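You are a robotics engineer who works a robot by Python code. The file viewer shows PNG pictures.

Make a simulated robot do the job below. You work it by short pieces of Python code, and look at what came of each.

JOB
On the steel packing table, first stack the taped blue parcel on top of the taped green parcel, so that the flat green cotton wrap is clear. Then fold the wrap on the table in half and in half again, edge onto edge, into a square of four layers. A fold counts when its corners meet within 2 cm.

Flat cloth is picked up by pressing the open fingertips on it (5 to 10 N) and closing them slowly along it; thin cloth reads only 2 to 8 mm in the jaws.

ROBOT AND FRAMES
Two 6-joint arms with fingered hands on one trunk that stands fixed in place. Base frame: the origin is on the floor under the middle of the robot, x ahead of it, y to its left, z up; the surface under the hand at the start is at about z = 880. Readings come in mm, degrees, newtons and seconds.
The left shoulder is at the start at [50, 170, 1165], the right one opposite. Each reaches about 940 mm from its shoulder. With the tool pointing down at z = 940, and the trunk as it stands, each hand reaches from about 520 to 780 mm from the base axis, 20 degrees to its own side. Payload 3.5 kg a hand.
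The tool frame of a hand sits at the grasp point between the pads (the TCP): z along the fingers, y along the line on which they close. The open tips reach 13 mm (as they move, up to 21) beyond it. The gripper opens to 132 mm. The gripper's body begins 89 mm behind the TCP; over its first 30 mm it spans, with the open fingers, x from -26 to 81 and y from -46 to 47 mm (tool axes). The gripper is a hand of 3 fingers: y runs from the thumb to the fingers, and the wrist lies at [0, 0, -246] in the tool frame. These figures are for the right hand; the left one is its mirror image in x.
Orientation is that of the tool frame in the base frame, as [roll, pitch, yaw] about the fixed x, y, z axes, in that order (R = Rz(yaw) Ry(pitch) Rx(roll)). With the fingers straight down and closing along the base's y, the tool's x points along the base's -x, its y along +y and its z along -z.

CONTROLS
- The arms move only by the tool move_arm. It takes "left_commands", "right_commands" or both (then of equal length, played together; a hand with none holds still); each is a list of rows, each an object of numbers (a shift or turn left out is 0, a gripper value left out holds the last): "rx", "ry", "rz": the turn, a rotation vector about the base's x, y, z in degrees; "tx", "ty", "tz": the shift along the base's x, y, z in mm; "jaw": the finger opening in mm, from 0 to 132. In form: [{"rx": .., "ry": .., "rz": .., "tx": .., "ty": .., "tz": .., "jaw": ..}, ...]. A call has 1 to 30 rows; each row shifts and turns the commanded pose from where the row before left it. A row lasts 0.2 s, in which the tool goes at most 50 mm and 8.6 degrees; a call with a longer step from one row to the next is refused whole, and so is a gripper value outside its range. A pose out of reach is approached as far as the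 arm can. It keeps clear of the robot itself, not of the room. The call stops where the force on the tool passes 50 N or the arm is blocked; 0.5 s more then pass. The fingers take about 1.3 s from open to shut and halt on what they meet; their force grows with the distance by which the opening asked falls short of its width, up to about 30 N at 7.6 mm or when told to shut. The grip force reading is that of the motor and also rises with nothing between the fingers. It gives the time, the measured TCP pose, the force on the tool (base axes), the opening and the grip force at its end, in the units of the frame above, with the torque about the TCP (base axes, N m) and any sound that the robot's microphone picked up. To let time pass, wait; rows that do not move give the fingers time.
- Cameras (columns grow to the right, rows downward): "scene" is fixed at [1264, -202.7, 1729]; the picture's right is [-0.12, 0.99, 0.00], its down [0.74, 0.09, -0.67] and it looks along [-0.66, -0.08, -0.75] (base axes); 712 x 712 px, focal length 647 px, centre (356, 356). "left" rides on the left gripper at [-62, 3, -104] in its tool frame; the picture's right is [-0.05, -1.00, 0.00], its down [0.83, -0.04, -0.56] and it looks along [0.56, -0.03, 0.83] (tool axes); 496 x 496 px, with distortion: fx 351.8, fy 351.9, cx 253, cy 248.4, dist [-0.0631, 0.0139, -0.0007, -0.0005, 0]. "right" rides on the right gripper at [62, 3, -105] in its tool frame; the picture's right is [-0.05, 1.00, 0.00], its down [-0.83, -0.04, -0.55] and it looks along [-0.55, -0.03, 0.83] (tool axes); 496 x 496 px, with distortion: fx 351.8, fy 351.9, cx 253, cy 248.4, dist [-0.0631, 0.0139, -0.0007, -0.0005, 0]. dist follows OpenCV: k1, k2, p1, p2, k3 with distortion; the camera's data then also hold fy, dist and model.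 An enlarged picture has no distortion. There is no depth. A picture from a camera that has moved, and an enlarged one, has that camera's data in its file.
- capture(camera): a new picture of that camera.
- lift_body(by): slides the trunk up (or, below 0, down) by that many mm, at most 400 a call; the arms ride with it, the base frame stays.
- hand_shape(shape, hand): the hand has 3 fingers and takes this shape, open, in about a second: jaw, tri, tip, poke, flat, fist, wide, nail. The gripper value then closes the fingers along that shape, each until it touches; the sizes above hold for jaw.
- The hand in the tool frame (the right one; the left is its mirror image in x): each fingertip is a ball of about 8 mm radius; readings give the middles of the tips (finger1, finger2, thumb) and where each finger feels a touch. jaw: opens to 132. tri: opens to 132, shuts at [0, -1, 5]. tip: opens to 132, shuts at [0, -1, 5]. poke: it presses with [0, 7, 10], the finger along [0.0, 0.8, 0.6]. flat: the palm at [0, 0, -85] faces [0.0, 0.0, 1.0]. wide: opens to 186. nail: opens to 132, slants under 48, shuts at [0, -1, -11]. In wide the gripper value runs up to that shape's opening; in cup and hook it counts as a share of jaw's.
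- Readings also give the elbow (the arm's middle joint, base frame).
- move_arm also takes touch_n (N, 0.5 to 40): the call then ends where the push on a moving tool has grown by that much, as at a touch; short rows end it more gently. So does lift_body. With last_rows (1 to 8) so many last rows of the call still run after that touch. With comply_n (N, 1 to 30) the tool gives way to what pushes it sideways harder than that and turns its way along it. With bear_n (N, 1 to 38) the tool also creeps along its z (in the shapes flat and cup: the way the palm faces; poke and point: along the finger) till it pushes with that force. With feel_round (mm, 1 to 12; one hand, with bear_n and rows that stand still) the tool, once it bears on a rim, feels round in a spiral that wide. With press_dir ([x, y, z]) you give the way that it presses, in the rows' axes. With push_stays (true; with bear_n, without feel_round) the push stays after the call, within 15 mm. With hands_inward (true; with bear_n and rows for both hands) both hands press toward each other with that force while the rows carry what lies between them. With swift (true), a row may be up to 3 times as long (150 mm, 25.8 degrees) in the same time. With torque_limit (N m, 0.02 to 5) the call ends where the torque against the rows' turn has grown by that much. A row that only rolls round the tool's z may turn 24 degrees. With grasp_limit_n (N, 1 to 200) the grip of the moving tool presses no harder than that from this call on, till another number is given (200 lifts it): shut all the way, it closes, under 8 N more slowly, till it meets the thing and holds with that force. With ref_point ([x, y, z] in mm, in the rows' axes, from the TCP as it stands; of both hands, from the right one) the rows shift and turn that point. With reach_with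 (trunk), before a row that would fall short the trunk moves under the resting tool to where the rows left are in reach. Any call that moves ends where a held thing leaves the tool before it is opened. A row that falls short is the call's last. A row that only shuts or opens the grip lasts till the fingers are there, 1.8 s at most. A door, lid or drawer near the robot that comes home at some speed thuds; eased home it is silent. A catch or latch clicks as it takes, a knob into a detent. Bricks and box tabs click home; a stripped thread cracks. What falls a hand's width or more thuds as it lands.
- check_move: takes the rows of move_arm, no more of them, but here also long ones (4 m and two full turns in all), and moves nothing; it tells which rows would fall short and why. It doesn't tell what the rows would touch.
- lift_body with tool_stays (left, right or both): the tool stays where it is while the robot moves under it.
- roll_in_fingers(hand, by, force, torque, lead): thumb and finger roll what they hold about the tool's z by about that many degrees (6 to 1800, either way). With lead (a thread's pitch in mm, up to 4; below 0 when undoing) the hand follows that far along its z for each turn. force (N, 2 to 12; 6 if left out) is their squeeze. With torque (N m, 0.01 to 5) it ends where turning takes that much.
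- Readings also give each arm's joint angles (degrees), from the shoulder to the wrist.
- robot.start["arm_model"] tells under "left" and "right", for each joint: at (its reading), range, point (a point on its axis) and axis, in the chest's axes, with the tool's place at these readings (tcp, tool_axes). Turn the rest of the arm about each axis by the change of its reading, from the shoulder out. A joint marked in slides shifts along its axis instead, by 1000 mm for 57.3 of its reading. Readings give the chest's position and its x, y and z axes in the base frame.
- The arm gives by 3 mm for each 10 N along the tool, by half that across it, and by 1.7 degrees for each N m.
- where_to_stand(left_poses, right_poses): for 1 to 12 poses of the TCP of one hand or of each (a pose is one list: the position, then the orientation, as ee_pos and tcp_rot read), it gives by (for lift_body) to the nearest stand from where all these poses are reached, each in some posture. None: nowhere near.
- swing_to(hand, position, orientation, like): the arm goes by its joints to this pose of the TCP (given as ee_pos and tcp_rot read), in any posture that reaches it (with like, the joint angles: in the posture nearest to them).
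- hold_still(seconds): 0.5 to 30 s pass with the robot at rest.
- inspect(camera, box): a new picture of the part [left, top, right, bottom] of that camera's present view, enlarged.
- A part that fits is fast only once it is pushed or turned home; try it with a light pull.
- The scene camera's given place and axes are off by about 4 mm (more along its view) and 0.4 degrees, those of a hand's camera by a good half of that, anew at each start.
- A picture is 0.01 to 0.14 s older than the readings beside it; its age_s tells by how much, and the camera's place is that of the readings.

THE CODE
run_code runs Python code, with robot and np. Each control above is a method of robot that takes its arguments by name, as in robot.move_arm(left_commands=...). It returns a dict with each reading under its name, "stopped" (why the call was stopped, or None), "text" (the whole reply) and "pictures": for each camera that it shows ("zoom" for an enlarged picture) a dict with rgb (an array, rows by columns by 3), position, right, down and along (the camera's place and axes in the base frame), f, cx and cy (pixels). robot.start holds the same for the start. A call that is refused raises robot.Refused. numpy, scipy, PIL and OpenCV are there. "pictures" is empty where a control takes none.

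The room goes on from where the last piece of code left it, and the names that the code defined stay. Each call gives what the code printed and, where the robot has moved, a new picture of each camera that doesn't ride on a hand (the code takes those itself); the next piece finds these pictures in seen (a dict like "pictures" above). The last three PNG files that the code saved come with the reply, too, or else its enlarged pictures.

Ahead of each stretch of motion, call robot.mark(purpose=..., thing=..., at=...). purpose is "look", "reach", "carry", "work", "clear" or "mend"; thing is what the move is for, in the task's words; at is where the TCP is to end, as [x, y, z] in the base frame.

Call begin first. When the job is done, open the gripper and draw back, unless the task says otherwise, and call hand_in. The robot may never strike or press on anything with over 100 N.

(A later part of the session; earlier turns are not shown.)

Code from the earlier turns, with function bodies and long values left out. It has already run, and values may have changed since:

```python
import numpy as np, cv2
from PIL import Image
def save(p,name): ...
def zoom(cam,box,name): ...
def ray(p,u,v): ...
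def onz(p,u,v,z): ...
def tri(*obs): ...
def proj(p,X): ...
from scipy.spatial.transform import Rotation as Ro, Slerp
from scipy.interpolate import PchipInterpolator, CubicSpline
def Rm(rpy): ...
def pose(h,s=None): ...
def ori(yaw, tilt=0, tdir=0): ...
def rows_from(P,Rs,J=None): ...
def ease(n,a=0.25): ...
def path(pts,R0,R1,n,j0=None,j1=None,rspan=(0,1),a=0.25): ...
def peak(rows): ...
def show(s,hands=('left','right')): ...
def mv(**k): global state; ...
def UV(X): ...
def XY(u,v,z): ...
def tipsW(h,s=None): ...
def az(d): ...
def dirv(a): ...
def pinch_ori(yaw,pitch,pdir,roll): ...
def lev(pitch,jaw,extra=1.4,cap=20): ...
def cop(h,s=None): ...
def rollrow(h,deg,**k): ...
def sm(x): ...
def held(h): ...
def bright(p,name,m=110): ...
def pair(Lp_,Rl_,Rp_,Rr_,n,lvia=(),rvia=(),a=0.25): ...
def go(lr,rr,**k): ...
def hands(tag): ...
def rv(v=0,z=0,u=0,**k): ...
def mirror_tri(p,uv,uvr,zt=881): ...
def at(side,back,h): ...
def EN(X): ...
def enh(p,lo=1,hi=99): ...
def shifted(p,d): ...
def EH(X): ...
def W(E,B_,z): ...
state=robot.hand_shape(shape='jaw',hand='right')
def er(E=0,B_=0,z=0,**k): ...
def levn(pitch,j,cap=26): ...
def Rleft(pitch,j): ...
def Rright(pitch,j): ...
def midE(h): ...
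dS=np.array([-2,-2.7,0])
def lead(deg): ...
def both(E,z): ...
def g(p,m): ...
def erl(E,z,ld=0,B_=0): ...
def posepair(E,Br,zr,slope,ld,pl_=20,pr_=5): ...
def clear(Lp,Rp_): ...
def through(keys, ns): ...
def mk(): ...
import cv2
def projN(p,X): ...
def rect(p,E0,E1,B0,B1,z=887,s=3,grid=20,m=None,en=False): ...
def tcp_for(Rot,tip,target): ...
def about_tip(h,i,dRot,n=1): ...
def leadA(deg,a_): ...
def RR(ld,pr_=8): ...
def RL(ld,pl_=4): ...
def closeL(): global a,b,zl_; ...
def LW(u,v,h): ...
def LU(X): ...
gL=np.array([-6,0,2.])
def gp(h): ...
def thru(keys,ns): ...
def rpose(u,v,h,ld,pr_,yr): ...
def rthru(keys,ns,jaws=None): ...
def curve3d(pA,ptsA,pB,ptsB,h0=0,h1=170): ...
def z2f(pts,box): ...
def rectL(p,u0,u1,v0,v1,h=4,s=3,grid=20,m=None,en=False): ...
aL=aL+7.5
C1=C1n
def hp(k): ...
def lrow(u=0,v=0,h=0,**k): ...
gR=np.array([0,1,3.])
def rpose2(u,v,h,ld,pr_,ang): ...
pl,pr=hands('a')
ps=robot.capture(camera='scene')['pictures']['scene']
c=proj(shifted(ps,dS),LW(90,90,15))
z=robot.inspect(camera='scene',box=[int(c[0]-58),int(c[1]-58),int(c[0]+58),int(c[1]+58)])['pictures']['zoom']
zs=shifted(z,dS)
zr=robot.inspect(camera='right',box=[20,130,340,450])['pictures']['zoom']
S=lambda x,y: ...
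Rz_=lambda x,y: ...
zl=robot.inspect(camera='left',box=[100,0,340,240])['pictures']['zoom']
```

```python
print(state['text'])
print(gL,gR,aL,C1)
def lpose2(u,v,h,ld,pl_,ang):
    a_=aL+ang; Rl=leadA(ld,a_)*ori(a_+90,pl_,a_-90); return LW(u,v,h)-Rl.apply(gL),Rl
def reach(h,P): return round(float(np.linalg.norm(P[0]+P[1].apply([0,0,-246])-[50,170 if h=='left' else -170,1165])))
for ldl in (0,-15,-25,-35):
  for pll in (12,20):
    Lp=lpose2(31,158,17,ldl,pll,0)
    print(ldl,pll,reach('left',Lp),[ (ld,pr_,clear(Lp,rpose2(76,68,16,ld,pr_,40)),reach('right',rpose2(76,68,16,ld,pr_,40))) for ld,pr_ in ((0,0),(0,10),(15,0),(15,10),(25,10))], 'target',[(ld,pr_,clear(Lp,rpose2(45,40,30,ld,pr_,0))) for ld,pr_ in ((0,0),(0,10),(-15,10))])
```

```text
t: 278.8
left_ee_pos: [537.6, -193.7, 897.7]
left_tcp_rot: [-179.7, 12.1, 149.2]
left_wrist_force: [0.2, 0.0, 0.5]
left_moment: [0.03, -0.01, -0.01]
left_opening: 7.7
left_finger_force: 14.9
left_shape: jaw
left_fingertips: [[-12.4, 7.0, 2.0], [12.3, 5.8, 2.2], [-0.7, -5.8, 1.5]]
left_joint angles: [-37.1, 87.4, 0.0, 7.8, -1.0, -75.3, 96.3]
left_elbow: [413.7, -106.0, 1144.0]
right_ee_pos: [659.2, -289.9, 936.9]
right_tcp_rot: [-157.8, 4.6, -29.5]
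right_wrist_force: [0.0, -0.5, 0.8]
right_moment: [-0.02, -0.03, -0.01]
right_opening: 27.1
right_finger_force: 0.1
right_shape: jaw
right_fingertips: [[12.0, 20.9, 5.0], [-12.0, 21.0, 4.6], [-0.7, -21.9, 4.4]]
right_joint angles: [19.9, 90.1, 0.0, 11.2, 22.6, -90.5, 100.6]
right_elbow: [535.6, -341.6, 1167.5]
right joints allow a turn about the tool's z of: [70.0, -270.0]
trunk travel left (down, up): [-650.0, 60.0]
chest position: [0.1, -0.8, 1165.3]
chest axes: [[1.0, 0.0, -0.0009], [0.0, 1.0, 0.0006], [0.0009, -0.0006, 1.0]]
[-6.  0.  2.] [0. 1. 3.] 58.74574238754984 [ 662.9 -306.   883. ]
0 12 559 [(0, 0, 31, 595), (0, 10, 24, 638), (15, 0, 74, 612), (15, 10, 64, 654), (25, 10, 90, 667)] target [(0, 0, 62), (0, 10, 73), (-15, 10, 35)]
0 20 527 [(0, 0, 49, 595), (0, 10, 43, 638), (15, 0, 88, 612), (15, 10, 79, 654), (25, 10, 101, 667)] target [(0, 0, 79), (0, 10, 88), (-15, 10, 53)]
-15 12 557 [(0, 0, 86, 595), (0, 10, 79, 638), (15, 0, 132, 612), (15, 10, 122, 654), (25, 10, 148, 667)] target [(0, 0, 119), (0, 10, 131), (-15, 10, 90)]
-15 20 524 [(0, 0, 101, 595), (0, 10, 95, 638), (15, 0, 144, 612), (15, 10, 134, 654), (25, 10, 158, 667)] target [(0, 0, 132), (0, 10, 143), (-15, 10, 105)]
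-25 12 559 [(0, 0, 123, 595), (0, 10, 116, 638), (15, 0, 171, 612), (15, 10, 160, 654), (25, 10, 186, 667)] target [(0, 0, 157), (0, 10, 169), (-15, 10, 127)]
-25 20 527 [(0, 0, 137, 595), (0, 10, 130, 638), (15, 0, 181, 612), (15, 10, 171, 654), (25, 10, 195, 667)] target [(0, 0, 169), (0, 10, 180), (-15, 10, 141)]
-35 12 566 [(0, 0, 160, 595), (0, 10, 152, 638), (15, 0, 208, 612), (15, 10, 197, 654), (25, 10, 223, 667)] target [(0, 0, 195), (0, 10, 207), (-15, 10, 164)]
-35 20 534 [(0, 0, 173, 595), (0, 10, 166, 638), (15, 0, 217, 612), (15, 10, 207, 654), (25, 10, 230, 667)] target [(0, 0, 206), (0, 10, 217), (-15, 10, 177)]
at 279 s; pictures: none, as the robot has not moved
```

```python
from scipy.spatial import cKDTree
def hand_pts(h,jaw=10):
    sx=1 if h=='right' else -1; P=[]
    def seg(a,b,r,n=8):
        for t in np.linspace(0,1,n): P.append(list(np.array(a)*(1-t)+np.array(b)*t)+[r])
    y=jaw/2+8; k=50+jaw*0.2
    for x,s in ((12,1),(-12,1),(0,-1)):
        seg((x,s*y,4),(x,s*k,-47),12); seg((x,s*k,-47),(x,s*32,-105),13)
    for yy in (-20,0,20): seg((0,yy,-115),(0,yy*0.5,-160),30,4)
    seg((0,0,-160),(0,0,-246),42); seg((0,0,-246),(0,0,-250),55,2)
    seg((30,3,-125),(66,3,-112),22,4)
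    P=np.array(P,float); P[:,0]*=sx; return P
def gap(Lp,Rp_,jl=8,jr=30):
    A=hand_pts('left',jl); B_=hand_pts('right',jr)
    a=Lp[0]+Lp[1].apply(A[:,:3]); b=Rp_[0]+Rp_[1].apply(B_[:,:3])
    D=np.linalg.norm(a[:,None]-b[None],axis=2)-A[:,3][:,None]-B_[:,3][None]
    i,j=np.unravel_index(D.argmin(),D.shape); return round(float(D.min())),tuple(A[i,:3].round().astype(int).tolist()),tuple(B_[j,:3].round().astype(int).tolist())
print('now',gap(pose('left'),pose('right')))
for ldl,pll in ((-20,12),(-25,12),(-25,20),(-25,26),(-32,22)):
    Lp=lpose2(31,158,23,ldl,pll,0); print('L',ldl,pll)
    for ld,pr_,ang in ((5,5,40),(5,15,40),(10,10,40),(5,15,30),(15,10,40)):
        Rp_=rpose2(76,80,18,ld,pr_,ang); Rq=rpose2(64,68,18,ld,pr_,ang)
        print('   ',ld,pr_,ang,clear(Lp,Rp_),reach('right',Rp_),gap(Lp,Rp_,8,45),gap(Lp,Rq,8,0))
    for ld,pr_ in ((-15,10),(-35,10),(-35,15),(-45,15)):
        Rq=rpose2(50,50,45,ld,pr_,7); print('     tgt',ld,pr_,clear(Lp,Rq),reach('right',Rq),gap(Lp,Rq,8,0))
```

```text
now (83, (-66, 3, -112), (0, -20, -115))
L -20 12
    5 5 40 112 611 (-6, (-66, 3, -112), (0, -20, -115)) (4, (-66, 3, -112), (0, -20, -115))
    5 15 40 103 652 (14, (-66, 3, -112), (0, -20, -115)) (21, (-66, 3, -112), (0, -20, -115))
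    10 10 40 123 637 (8, (-66, 3, -112), (0, -20, -115)) (18, (-66, 3, -112), (0, -20, -115))
    5 15 30 112 650 (17, (-66, 3, -112), (0, -20, -115)) (25, (-66, 3, -112), (0, -20, -115))
    15 10 40 137 642 (13, (-66, 3, -112), (0, -20, -115)) (25, (-66, 3, -112), (0, -20, -115))
     tgt -15 10 98 663 (40, (-66, 3, -112), (0, 0, -115))
     tgt -35 10 42 696 (39, (-66, 3, -112), (-12, 40, -80))
     tgt -35 15 51 714 (46, (-66, 3, -112), (-12, 40, -80))
     tgt -45 15 34 731 (44, (-66, 3, -112), (-12, 45, -64))
L -25 12
    5 5 40 130 611 (-8, (-66, 3, -112), (0, -20, -115)) (5, (-66, 3, -112), (0, -20, -115))
    5 15 40 122 652 (10, (-66, 3, -112), (0, -20, -115)) (20, (-66, 3, -112), (0, -20, -115))
    10 10 40 141 637 (7, (-66, 3, -112), (0, -20, -115)) (19, (-66, 3, -112), (0, -20, -115))
    5 15 30 130 650 (14, (-66, 3, -112), (0, -20, -115)) (24, (-66, 3, -112), (0, -20, -115))
    15 10 40 156 642 (13, (-66, 3, -112), (0, -20, -115)) (26, (-66, 3, -112), (0, -40, -80))
     tgt -15 10 116 663 (38, (-66, 3, -112), (0, -20, -115))
     tgt -35 10 60 696 (38, (-66, 3, -112), (0, 20, -115))
     tgt -35 15 68 714 (48, (-66, 3, -112), (0, 20, -115))
     tgt -45 15 47 731 (44, (-66, 3, -112), (-12, 42, -72))
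L -25 20
    5 5 40 143 611 (10, (-66, 3, -112), (0, -20, -115)) (22, (-66, 3, -112), (0, -20, -115))
    5 15 40 135 652 (27, (-66, 3, -112), (0, -20, -115)) (37, (-66, 3, -112), (0, -20, -115))
    10 10 40 153 637 (24, (-66, 3, -112), (0, -20, -115)) (37, (-66, 3, -112), (0, -20, -115))
    5 15 30 143 650 (31, (-66, 3, -112), (0, -20, -115)) (42, (-66, 3, -112), (0, -20, -115))
    15 10 40 167 642 (31, (-66, 3, -112), (0, -20, -115)) (42, (-66, 3, -112), (0, -42, -72))
     tgt -15 10 131 663 (55, (-66, 3, -112), (0, -20, -115))
     tgt -35 10 77 696 (55, (-66, 3, -112), (0, 20, -115))
     tgt -35 15 85 714 (64, (-66, 3, -112), (0, 20, -115))
     tgt -45 15 63 731 (62, (-66, 3, -112), (-12, 42, -72))
L -25 26
    5 5 40 153 611 (23, (-66, 3, -112), (0, -20, -115)) (36, (-66, 3, -112), (0, -20, -115))
    5 15 40 145 652 (40, (-66, 3, -112), (0, -20, -115)) (51, (-66, 3, -112), (0, -20, -115))
    10 10 40 162 637 (37, (-66, 3, -112), (0, -20, -115)) (50, (-66, 3, -112), (0, -20, -115))
    5 15 30 152 650 (44, (-66, 3, -112), (0, -20, -115)) (54, (-12, 12, 4), (-12, 8, 4))
    15 10 40 174 642 (43, (-66, 3, -112), (0, -47, -72)) (55, (-66, 3, -112), (0, -45, -64))
     tgt -15 10 142 663 (68, (-66, 3, -112), (0, -20, -115))
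     tgt -35 10 91 696 (68, (-66, 3, -112), (0, 20, -115))
     tgt -35 15 97 714 (72, (-12, 12, 4), (-12, 8, 4))
     tgt -45 15 75 731 (72, (-12, 12, 4), (-12, 8, 4))
L -32 22
    5 5 40 171 611 (15, (-66, 3, -112), (0, -20, -115)) (30, (-66, 3, -112), (0, -20, -115))
    5 15 40 163 652 (30, (-66, 3, -112), (0, -20, -115)) (42, (-66, 3, -112), (0, -20, -115))
    10 10 40 181 637 (27, (-66, 3, -112), (0, -47, -72)) (40, (-66, 3, -112), (0, -42, -72))
    5 15 30 171 650 (34, (-66, 3, -112), (0, -20, -115)) (47, (-66, 3, -112), (0, -20, -115))
    15 10 40 194 642 (29, (-66, 3, -112), (0, -51, -64)) (43, (-66, 3, -112), (0, -45, -64))
     tgt -15 10 160 663 (59, (-66, 3, -112), (0, -20, -115))
     tgt -35 10 105 696 (57, (-66, 3, -112), (0, 0, -115))
     tgt -35 15 112 714 (67, (-66, 3, -112), (0, 0, -115))
     tgt -45 15 89 731 (67, (-66, 3, -112), (0, 20, -115))
at 279 s; pictures: none, as the robot has not moved
```

```python
def Lk(k): return lpose2(*k)
def Rk(k): return rpose2(*k)
def blend(P0,P1,t,up=0):
    sl=Slerp([0,1],Ro.concatenate([P0[1],P1[1]])); return sl(t)
def two(Lkeys,Rkeys,ns,jl=None,jr=None,jl0=8,jr0=30,quiet=False):
    # keys: (u,v,h,lead,pitch,ang); first key is the present pose
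    tk=np.r_[0,np.cumsum(ns)]; out={}
    for h,K,F in (('left',Lkeys,Lk),('right',Rkeys,Rk)):
        if K is None: out[h]=[pose(h)]*(tk[-1]+1); continue
        f=PchipInterpolator(tk,np.array(K,float)); out[h]=[pose(h)]+[F(f(t)) for t in range(1,tk[-1]+1)]
    if not quiet: print('clear',min(clear(a,b) for a,b in zip(out['left'],out['right'])),'gap',min(gap(a,b,jl0,jr0) for a,b in zip(out['left'],out['right'])),'reach',max(reach('left',a) for a in out['left']),max(reach('right',a) for a in out['right']))
    J=lambda j: None if j is None else [None]+list(j)
    return (rows_from([p[0] for p in out['left']],[p[1] for p in out['left']],J(jl)),rows_from([p[0] for p in out['right']],[p[1] for p in out['right']],J(jr)))
def mism(h,k):
    P=(Lk if h=='left' else Rk)(k); p=pose(h); return (P[0]-p[0]).round(1),round(float(np.degrees((P[1]*p[1].inv()).magnitude())),1)
kL0=(31,158,17,0,12,0); kR0=(17,12,54,22,5,0)
print(mism('left',kL0),mism('right',kR0),LU(gp('right')).round(1))
kL1=(31,158,24,-27,22,0); kR1=(70,72,62,5,12,38)
lr,rr=two([kL0,(31,158,23,-16,18,0),kL1,kL1],[kR0,(28,24,64,18,8,10),(54,54,66,9,11,29),kR1],[3,3,3],jr=np.linspace(29,46,9),jr0=46)
print(robot.check_move(left_commands=lr,right_commands=rr)['text'])
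```

```text
(array([ 0.9, -0.6,  0.5]), 0.5) (array([2.4, 4.4, 0.7]), 0.2) [12.  11.8 53.3]
clear 157 gap (24, (-66, 3, -112), (0, -59, -47)) reach 558 649
every row is in reach
left fingertips at the last pose, as now bent (base frame): [[553.0, -195.0, 902.0], [532.0, -188.0, 894.0], [537.0, -200.0, 906.0]]
right fingertips at the last pose, as now bent (base frame): [[653.0, -228.0, 936.0], [630.0, -231.0, 941.0], [637.0, -187.0, 943.0]]
at 279 s; pictures: scene
```

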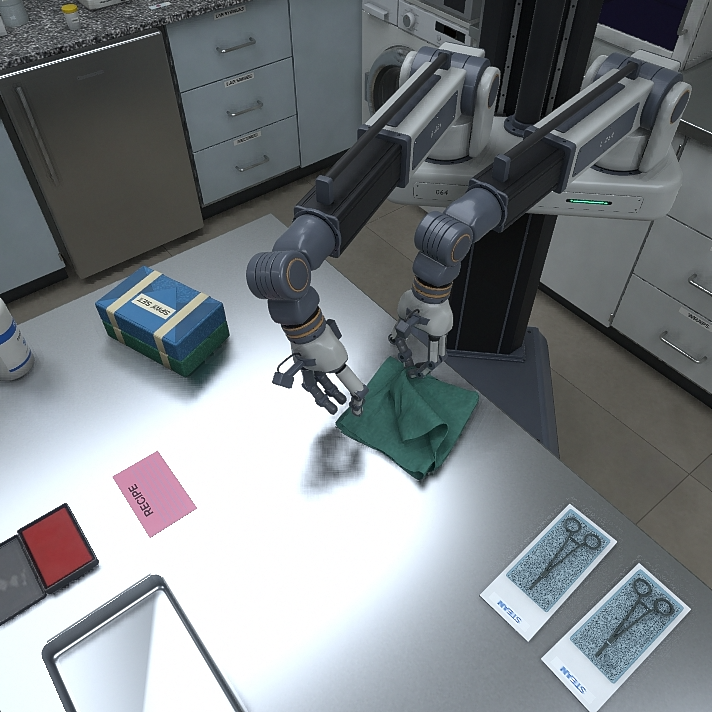

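```python
def low(h,P,jaw):
    A=hand_pts(h,jaw); a=P[0]+P[1].apply(A[:,:3]); r=A[:,3].copy(); r[A[:,2]>0]=8; z_=a[:,2]-r-880.5; i=z_.argmin(); return round(float(z_[i]),1),A[i,:3].round().tolist()
print(low('left',Lk(kL1),0))
robot.mark(purpose='reach',thing='top corner of the green cotton wrap',at=[float(x) for x in Rk(kR1)[0]])
ok=go(lr,rr); print(ok,state['stopped']); show(state)
def look(c=(80,80,15),r=62,m=120):
    global pl,pr,z,zs
    pl=robot.capture(camera='left')['pictures']['left']; pr=robot.capture(camera='right')['pictures']['right']
    cc=proj(shifted(ps,dS),LW(*c))
    z=robot.inspect(camera='scene',box=[int(cc[0]-r),int(cc[1]-r),int(cc[0]+r),int(cc[1]+r)])['pictures']['zoom']; zs=shifted(z,dS)
    Image.fromarray(cv2.resize(g(z,m),None,fx=1.5,fy=1.5,interpolation=cv2.INTER_CUBIC)).save('b.png')
    Image.fromarray(np.hstack([cv2.resize(g(pr,170),None,fx=1.6,fy=1.6,interpolation=cv2.INTER_CUBIC),cv2.resize(g(pl,170),None,fx=1.6,fy=1.6,interpolation=cv2.INTER_CUBIC)])).save('a.png')
look()
```

```text
(4.0, [12.0, 14.0, -3.0])
True None
t 281.0 stopped None
left [539.1, -195.3, 903.5] [-151.2, 19.4, 159.3] F [0.0, 0.5, -0.1] M [0.0, 0.0, 0.0] open 7.6 grip 15.4 tips [[-12.4, 7.0, 2.0], [12.3, 5.8, 2.2], [-0.7, -5.8, 1.5]] q [-26.2, 83.7, 0.0, 5.7, 30.0, -65.0, 82.1]
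right [641.4, -207.8, 946.0] [-174.9, 12.0, 7.9] F [-1.3, 0.1, -0.1] M [0.03, -0.02, 0.01] open 45.3 grip 0.1 tips [[12.3, 29.9, 5.0], [-11.2, 29.5, 4.7], [0.3, -31.7, 3.8]] q [4.7, 92.0, 0.0, 12.9, 2.4, -104.7, 78.3]
    left joints allow a turn about the tool's z of: [250.0, -90.0]
    right joints allow a turn about the tool's z of: [90.0, -250.0]
    chest position: [0.2, -0.5, 1165.4]
at 281 s; pictures: scene, b.png, a.png
```

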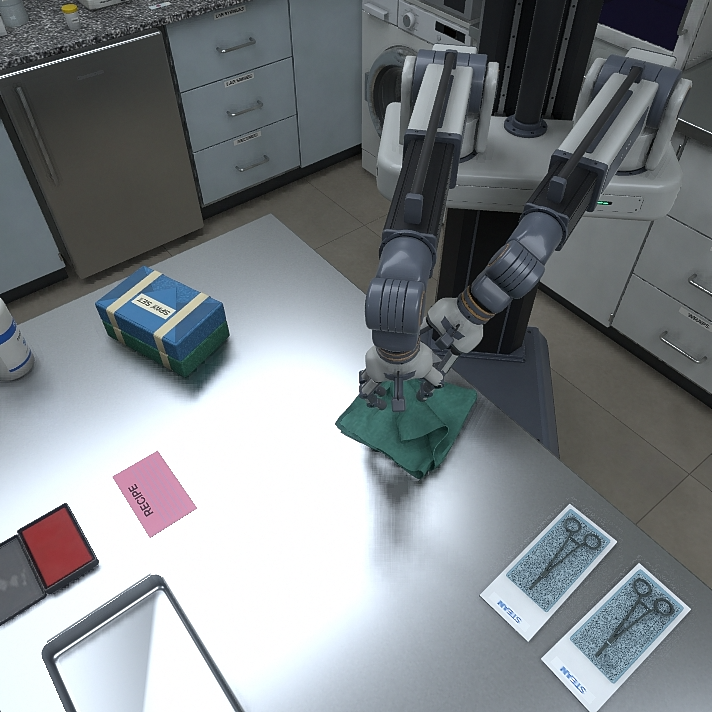

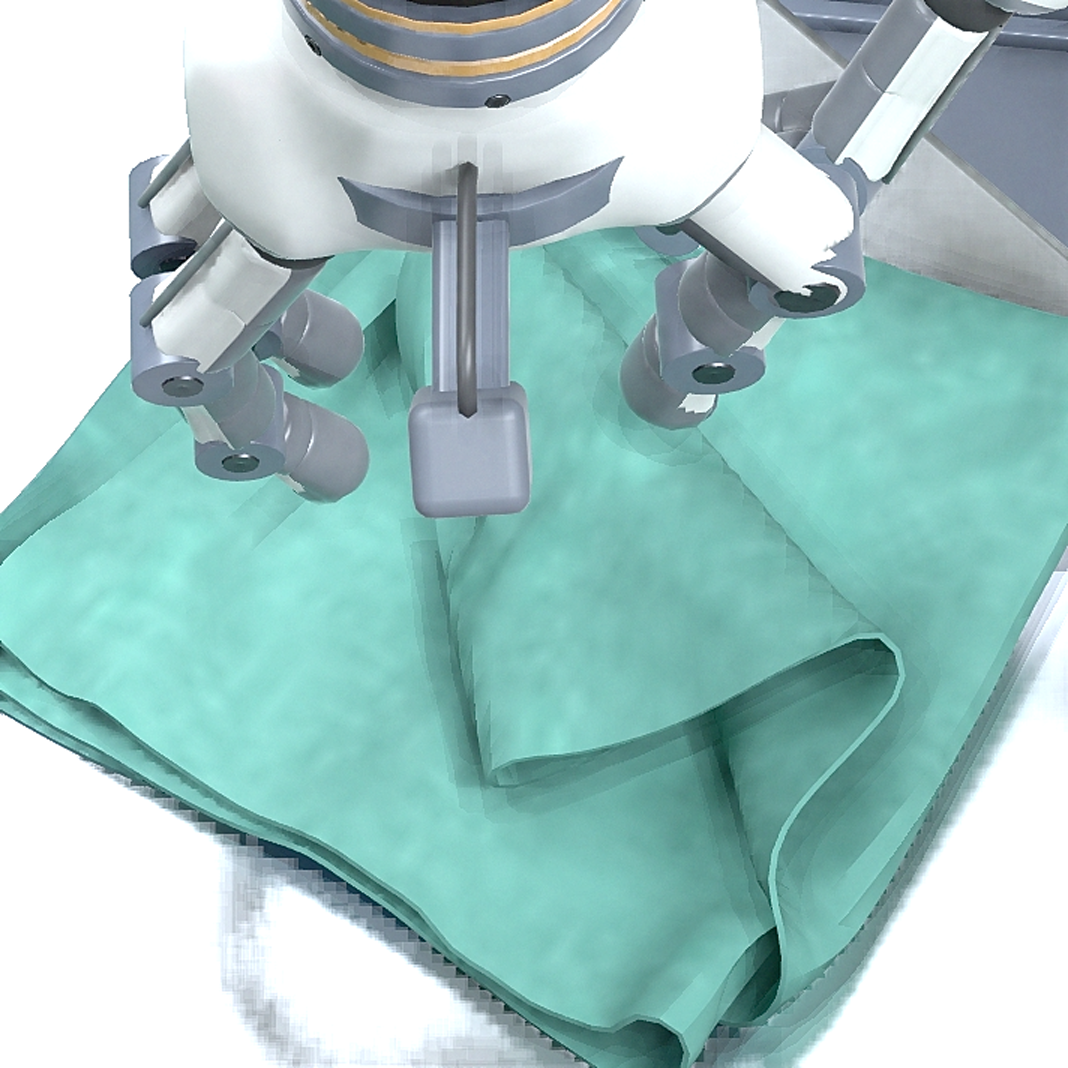

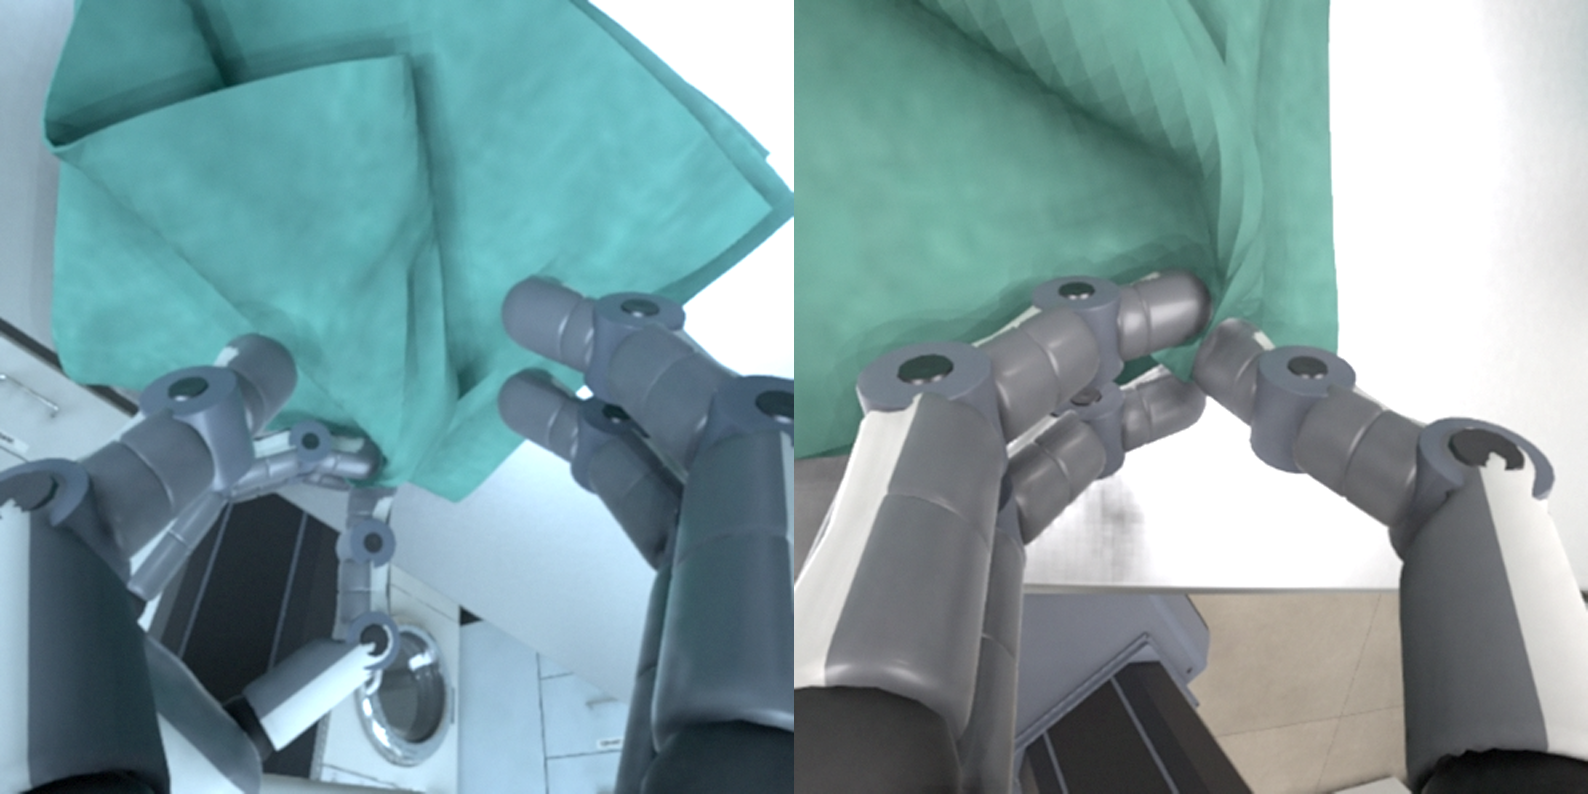

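```python
Hc=lambda x,y:(x/1.6,y/1.6)
def T(a,b,cam=None):
    X,e=tri((zs,*S(*a)),(cam or pr,*Hc(*b))); return LU(X).round(1),e
print('ridge corner',T((497,768),(403,56)))
print('apex',T((880,635),(58,148)))
print('dent',T((449,592),(434,238)))
print('F',LU(onz(pr,*Hc(771,207),891)).round(1))
print('open edge'); curve3d(zs,[S(520,760),S(570,756),S(620,745),S(680,724),S(740,694),S(800,660)],pr,[Hc(403,56),Hc(350,60),Hc(290,70),Hc(220,88),Hc(150,112),Hc(58,148)],0,60)
print('ridge'); curve3d(zs,[S(482,735),S(465,680),S(452,620),S(442,550)],pr,[Hc(408,57),Hc(415,110),Hc(428,180),Hc(438,250),Hc(443,320),Hc(448,380)],0,60)
print('wave top'); curve3d(zs,[S(830,595),S(780,530),S(730,470),S(600,320)],pr,[Hc(62,160),Hc(130,215),Hc(190,265),Hc(245,318),Hc(300,385),Hc(350,440)],0,70)
Image.fromarray(rectL(pr,-10,180,-10,170,h=18,m=170,s=5)).save('c.png')
print([LU(t).round(1) for t in tipsW('right')])
```

```text
ridge corner (array([101.9,  35.9,   9.7]), [0.4, 0.4])
apex (array([152.1,  77.8,  49.5]), [1.3, 1.3])
dent (array([ 50.4,  96.5, -45.6]), [0.2, 0.2])
F [ 3.2  5.9 10.5]
open edge
(346.6666666666667, 506.6666666666667) 0.4 [105.0, 38.0, 13.0]
(380.0, 504.0) 0.8 [112.0, 43.0, 14.0]
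(413.3333333333333, 496.6666666666667) 0.7 [119.0, 49.0, 17.0]
(453.3333333333333, 482.6666666666667) 0.5 [127.0, 55.0, 24.0]
(493.3333333333333, 462.6666666666667) 0.9 [135.0, 61.0, 33.0]
(533.3333333333334, 440.0) 1.1 [142.0, 68.0, 42.0]
ridge
(321.3333333333333, 490.0) 2.4 [92.0, 46.0, 0.0]
(310.0, 453.3333333333333) 3.9 [82.0, 54.0, 0.0]
(301.3333333333333, 413.3333333333333) 3.5 [72.0, 63.0, 0.0]
(294.6666666666667, 366.6666666666667) 2.0 [62.0, 75.0, 0.0]
wave top
(553.3333333333334, 396.6666666666667) 5.4 [145.0, 68.0, 64.0]
(520.0, 353.3333333333333) 0.8 [130.0, 77.0, 61.0]
(486.6666666666667, 313.3333333333333) 0.4 [114.0, 85.0, 57.0]
(400.0, 213.33333333333334) 0.8 [81.0, 91.0, 69.0]
[array([56.6, 42.7, 55.5]), array([42.5, 60.7, 60.7]), array([97.6, 89.4, 64.5])]
at 281 s; pictures: c.png
```

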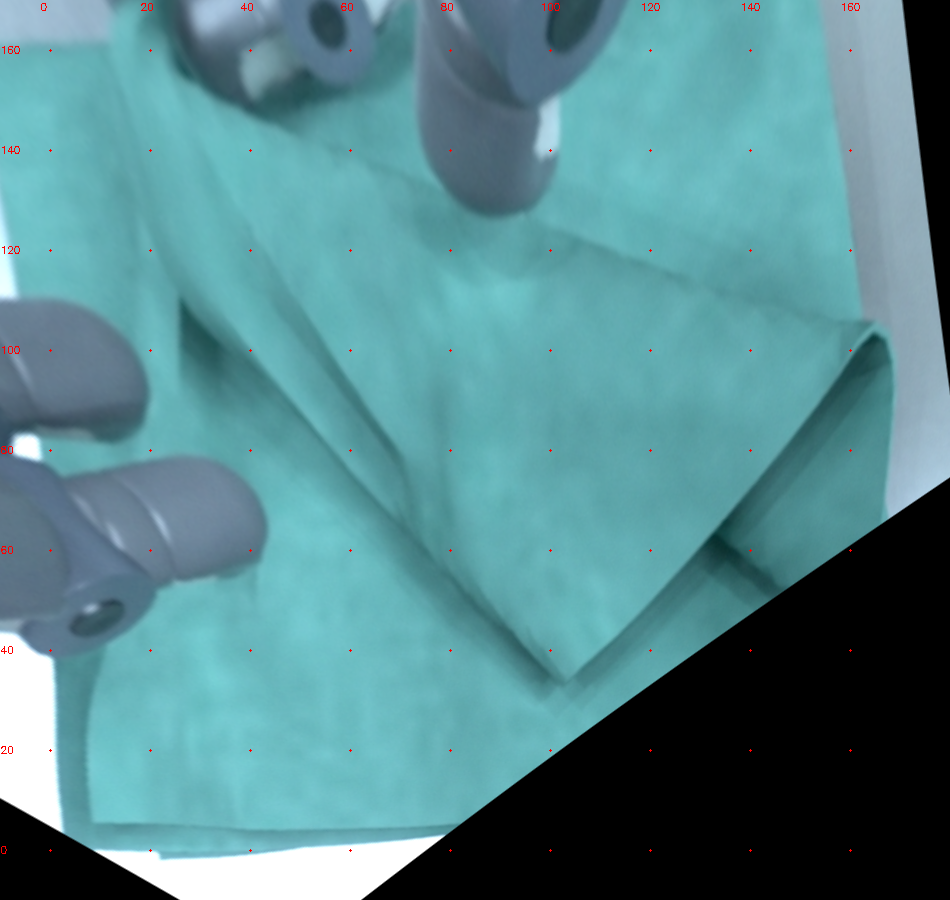

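```python
kR2=(73,80.5,16.8,2,8,43)
P=Rk(kR2); 
for t in ([12,22,5],[-12,22,4.6],[0,-23,4.4]): print(LU(P[0]+P[1].apply(t)).round(1))
lr,rr=two(None,[kR1,(72,78,48,3,10,42),(73,80.5,28,2,8,43),kR2],[2,2,3],jr=[40,34,30,28,28,28,28],jr0=30)
robot.mark(purpose='reach',thing='top corner of the green cotton wrap',at=[float(x) for x in P[0]])
mv(right_commands=rr); show(state); print([LU(t).round(1) for t in tipsW('right')])
look()
```

```text
[65.7 57.8 12.4]
[49.4 75.  16.2]
[90.4 97.  16.3]
clear 141 gap (12, (-66, 3, -112), (0, -20, -115)) reach 521 647
t 282.9 stopped None
left [539.4, -195.0, 904.2] [-151.2, 19.4, 159.3] F [0.0, -0.3, -0.8] M [-0.01, -0.01, 0.03] open 7.6 grip 15.0 tips [[-12.4, 7.0, 2.0], [12.3, 5.8, 2.2], [-0.7, -5.8, 1.5]] q [-26.2, 83.8, 0.0, 5.7, 30.0, -65.0, 82.1]
right [631.0, -201.9, 900.1] [-178.2, 8.0, 11.6] F [1.0, 0.1, 0.3] M [0.05, 0.01, 0.0] open 19.3 grip 2.6 tips [[11.8, 14.8, 3.7], [-11.8, 14.1, 3.7], [0.8, -14.8, 1.8]] q [3.0, 88.2, 0.0, 11.2, -0.2, -96.4, 75.4]
    right joints allow a turn about the tool's z of: [90.0, -240.0]
    chest position: [0.2, -0.5, 1165.4]
[array([69.2, 63.2, 13.8]), array([53.9, 80.8, 17.1]), array([83.7, 90.9, 18.2])]
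at 283 s; pictures: scene, b.png, a.png
```

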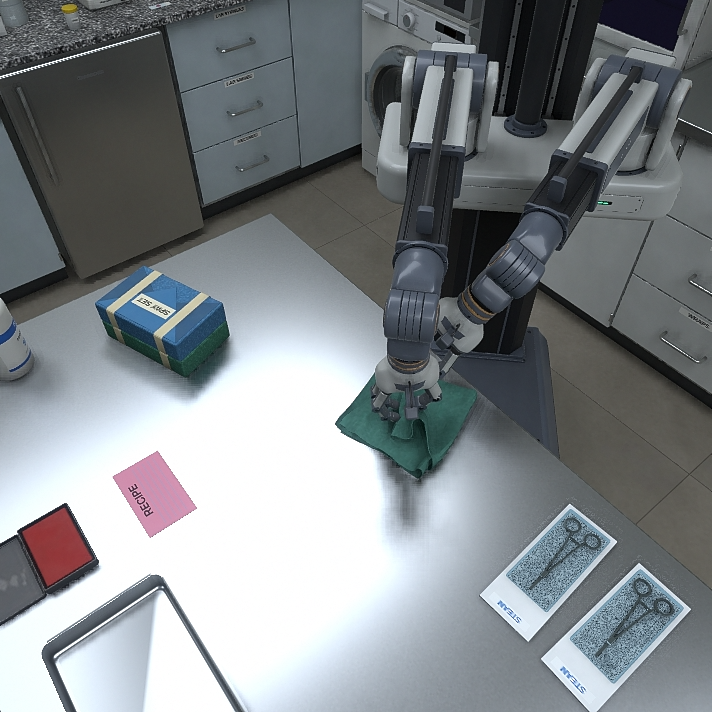

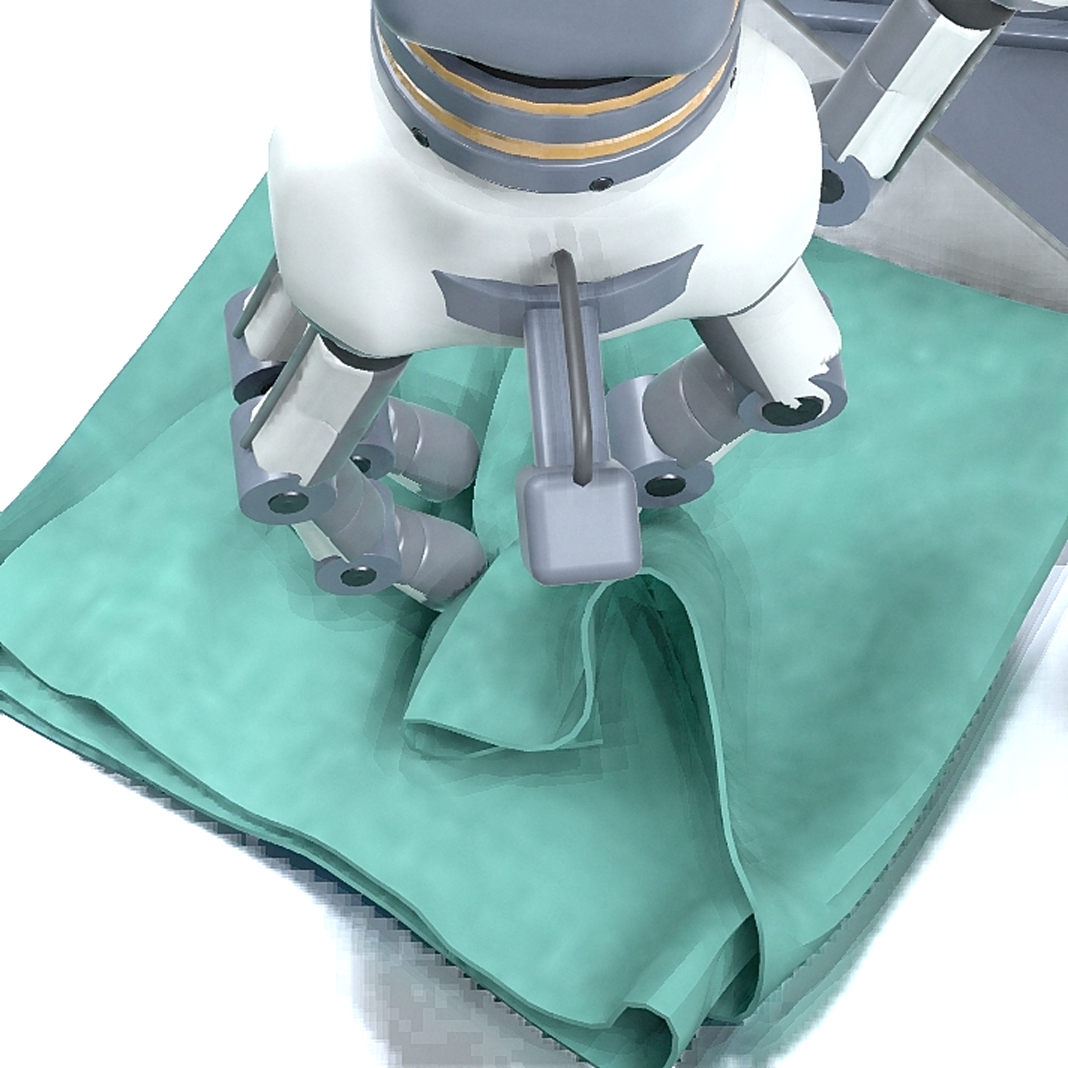

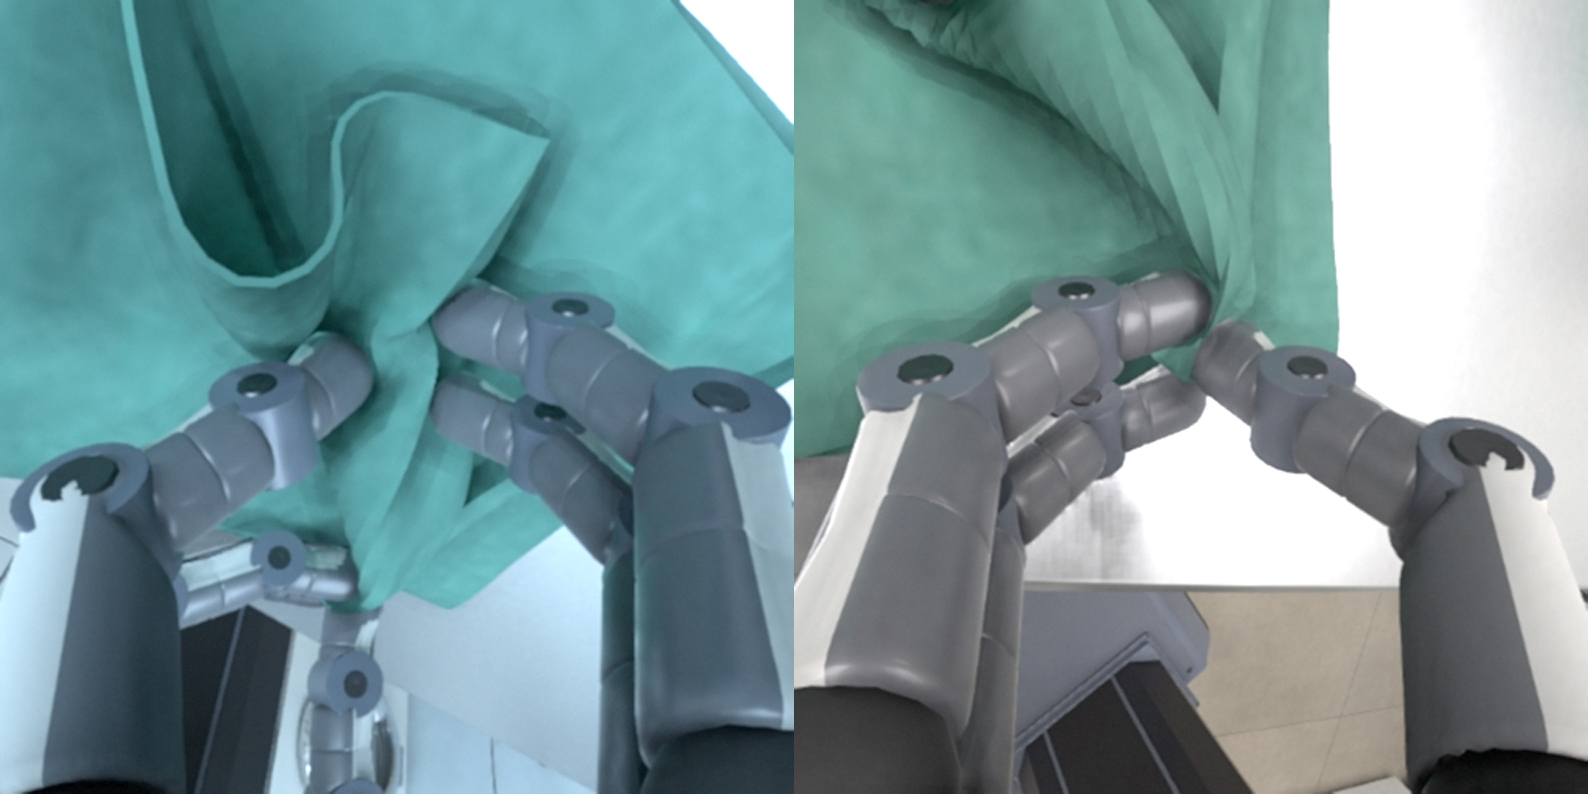

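```python
n_=np.array([np.cos(np.radians(43)),np.sin(np.radians(43))])
rows=[lrow(-2*n_[0],-2*n_[1],-0.5,jaw=12),lrow(-2*n_[0],-2*n_[1],-0.3,jaw=6),lrow(-2*n_[0],-2*n_[1],0,jaw=0),dict(jaw=0)]
mv(right_commands=rows,grasp_limit_n=15); show(state,['right']); print([LU(t).round(1) for t in tipsW('right')])
look()
```

```text
t 284.3 stopped None
right [632.4, -207.3, 899.9] [-178.2, 8.0, 11.6] F [-1.3, 0.7, 1.0] M [0.0, -0.04, 0.01] open 6.4 grip 15.2 tips [[11.6, 6.5, 3.7], [-11.8, 5.5, 3.2], [-0.1, -6.5, 0.9]] q [3.6, 88.1, 0.0, 11.3, -0.3, -96.3, 74.8]
    right joints allow a turn about the tool's z of: [90.0, -240.0]
    chest position: [0.1, -0.5, 1165.4]
[array([71.3, 64.9, 13.9]), array([56.3, 82.5, 17.7]), array([73.2, 81.9, 18.7])]
at 285 s; pictures: scene, b.png, a.png
```

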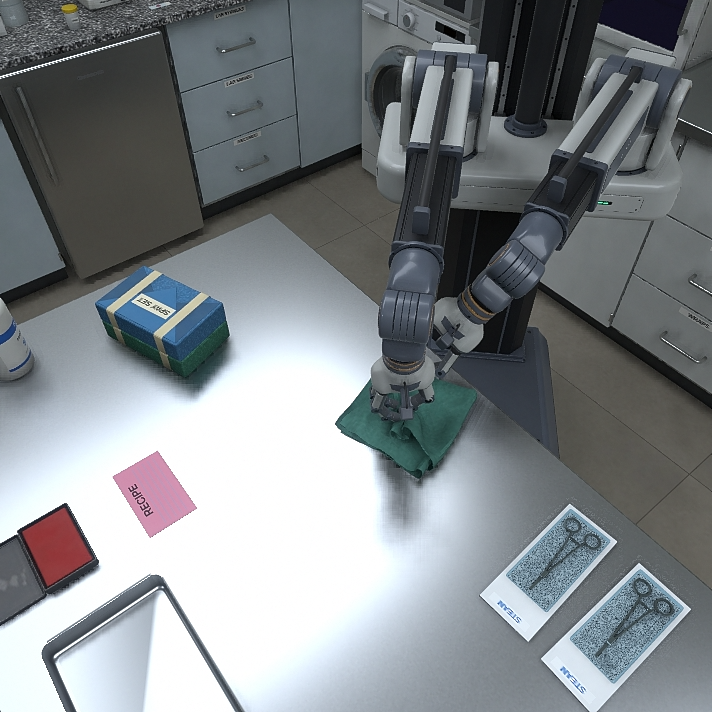

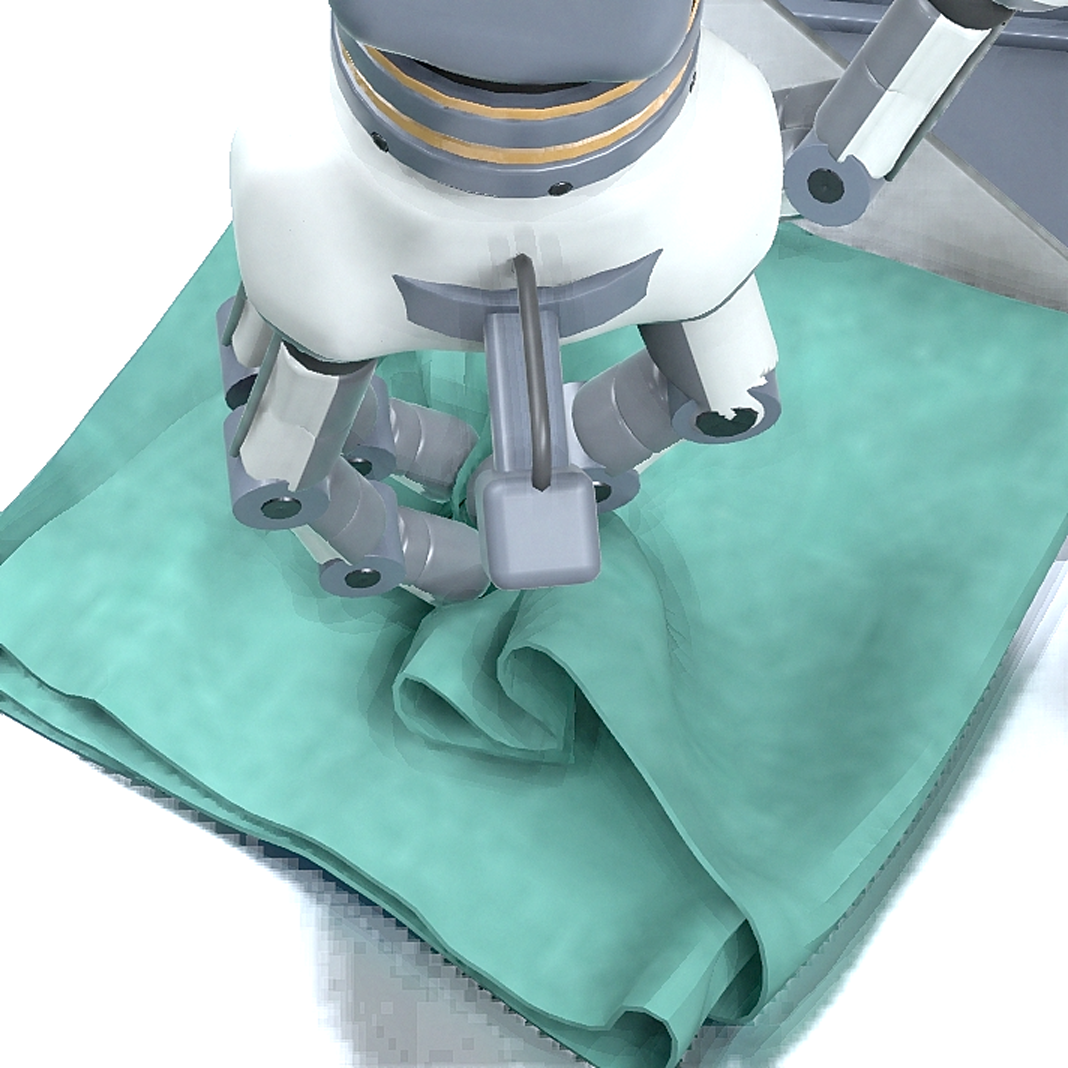

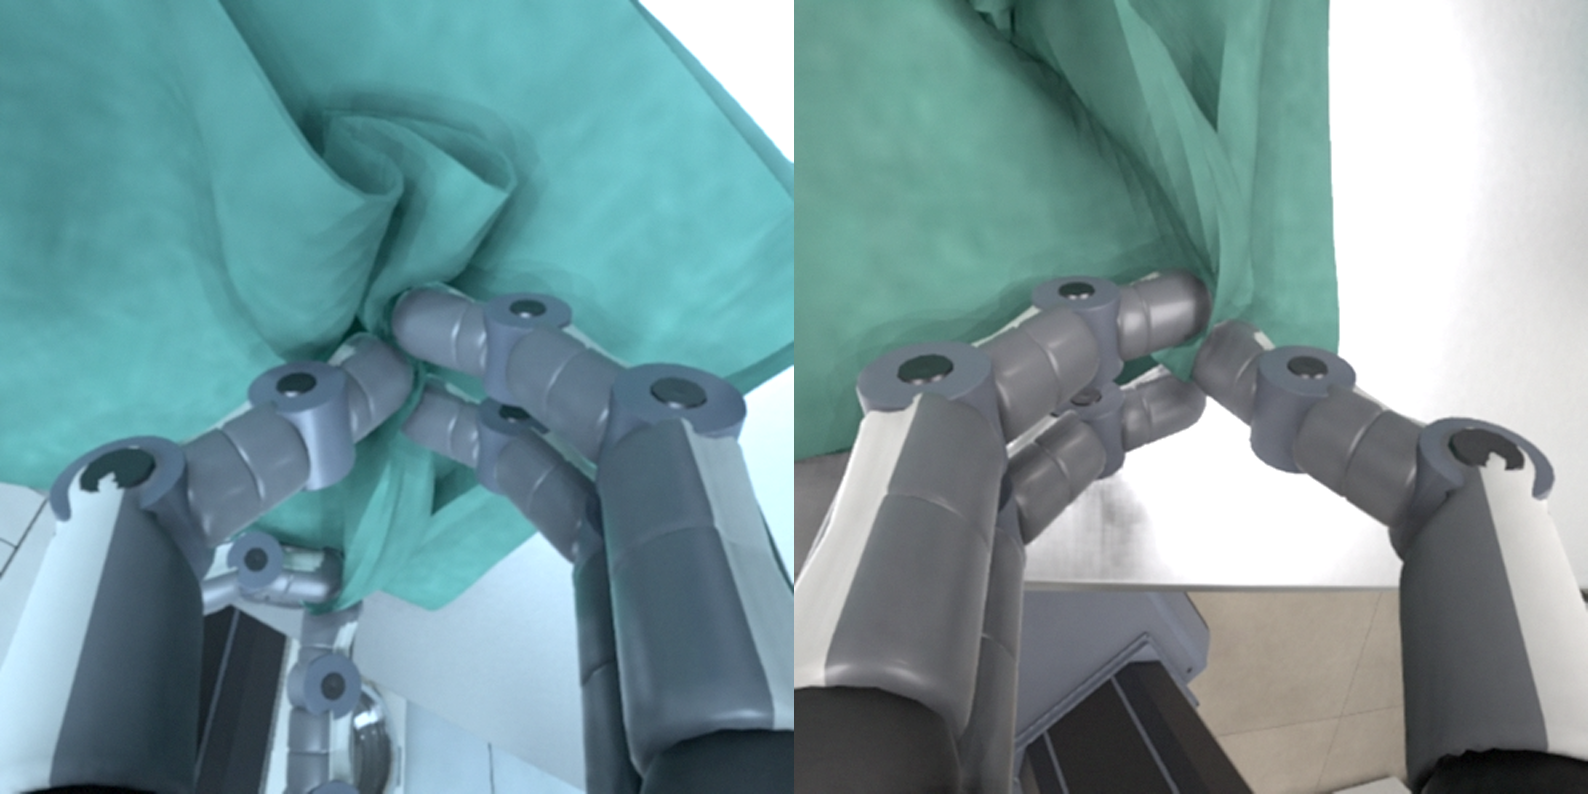

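```python
print(LU(gp('right')).round(1))
kR3=(*LU(gp('right')),2,8,43)
kR4=(80,70,46,-20,8,14)
lr,rr=two(None,[kR3,(74,76,31,-3,8,36),(79,72,43,-12,8,24),kR4],[3,3,3],jr0=0)
robot.mark(purpose='work',thing='fold the green cotton wrap: top corner',at=[float(x) for x in Rk(kR4)[0]])
print(robot.check_move(right_commands=rr)['text'])
```

```text
[67.6 77.  16.4]
clear 98 gap (15, (-66, 3, -112), (0, -20, -115)) reach 521 654
every row is in reach
right fingertips at the last pose, as now bent (base frame): [[654.0, -211.0, 926.0], [631.0, -203.0, 928.0], [646.0, -195.0, 925.0]]
at 286 s; pictures: scene
```

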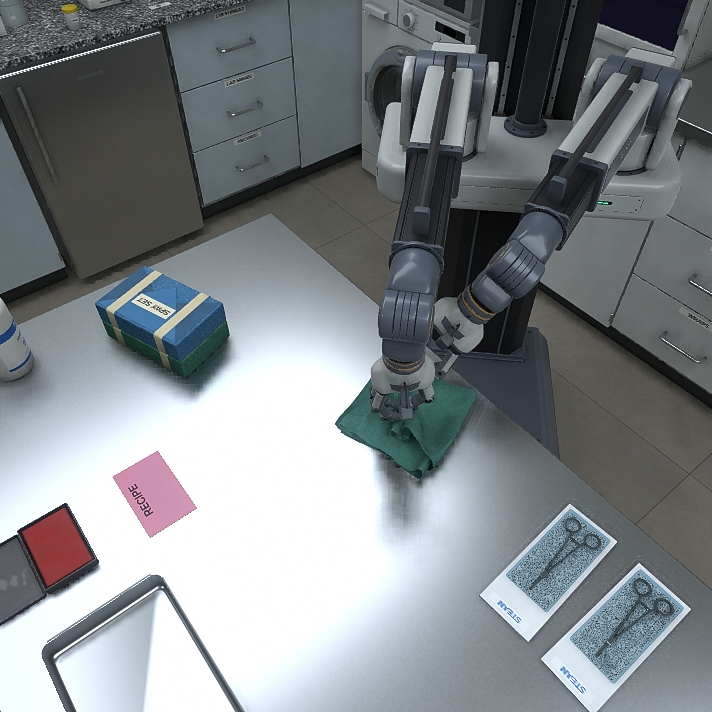

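```python
kL2=(32,158,27,-33,22,0); kR4=(80,70,46,-18,9,14)
print(low('left',Lk(kL2),0))
lr,rr=two([kL1,(31.3,158,25,-29,22,0),(31.7,158,26.5,-32,22,0),kL2],[kR3,(74,76,31,-2,9,36),(79,72,43,-11,9,24),kR4],[3,3,3],jr0=0)
ok=go(lr,rr); print(ok,state['stopped']); show(state)
look()
```

```text
(5.8, [12.0, 14.0, -3.0])
clear 125 gap (15, (-66, 3, -112), (0, -20, -115)) reach 523 655
True None
t 287.9 stopped None
left [540.4, -193.1, 908.9] [-145.1, 18.5, 161.1] F [7.2, 0.2, 1.7] M [0.0, 0.01, 0.04] open 7.6 grip 15.1 tips [[-12.4, 7.0, 2.0], [12.3, 5.8, 2.2], [-0.7, -5.8, 1.5]] q [-23.7, 83.0, 0.0, 5.9, 36.8, -66.4, 78.8]
right [643.9, -200.5, 927.2] [162.1, 8.5, -19.5] F [-7.4, -0.9, -1.3] M [0.0, -0.03, 0.01] open 1.9 grip 15.3 tips [[11.6, 6.8, 3.9], [-12.1, 8.3, 4.8], [-0.1, -5.7, 1.7]] q [-2.7, 89.6, 0.0, 13.2, -13.8, -103.8, 109.2]
    left joints allow a turn about the tool's z of: [250.0, -90.0]
    right joints allow a turn about the tool's z of: [60.0, -280.0]
    chest position: [0.3, -0.4, 1165.3]
at 289 s; pictures: scene, b.png, a.png
```

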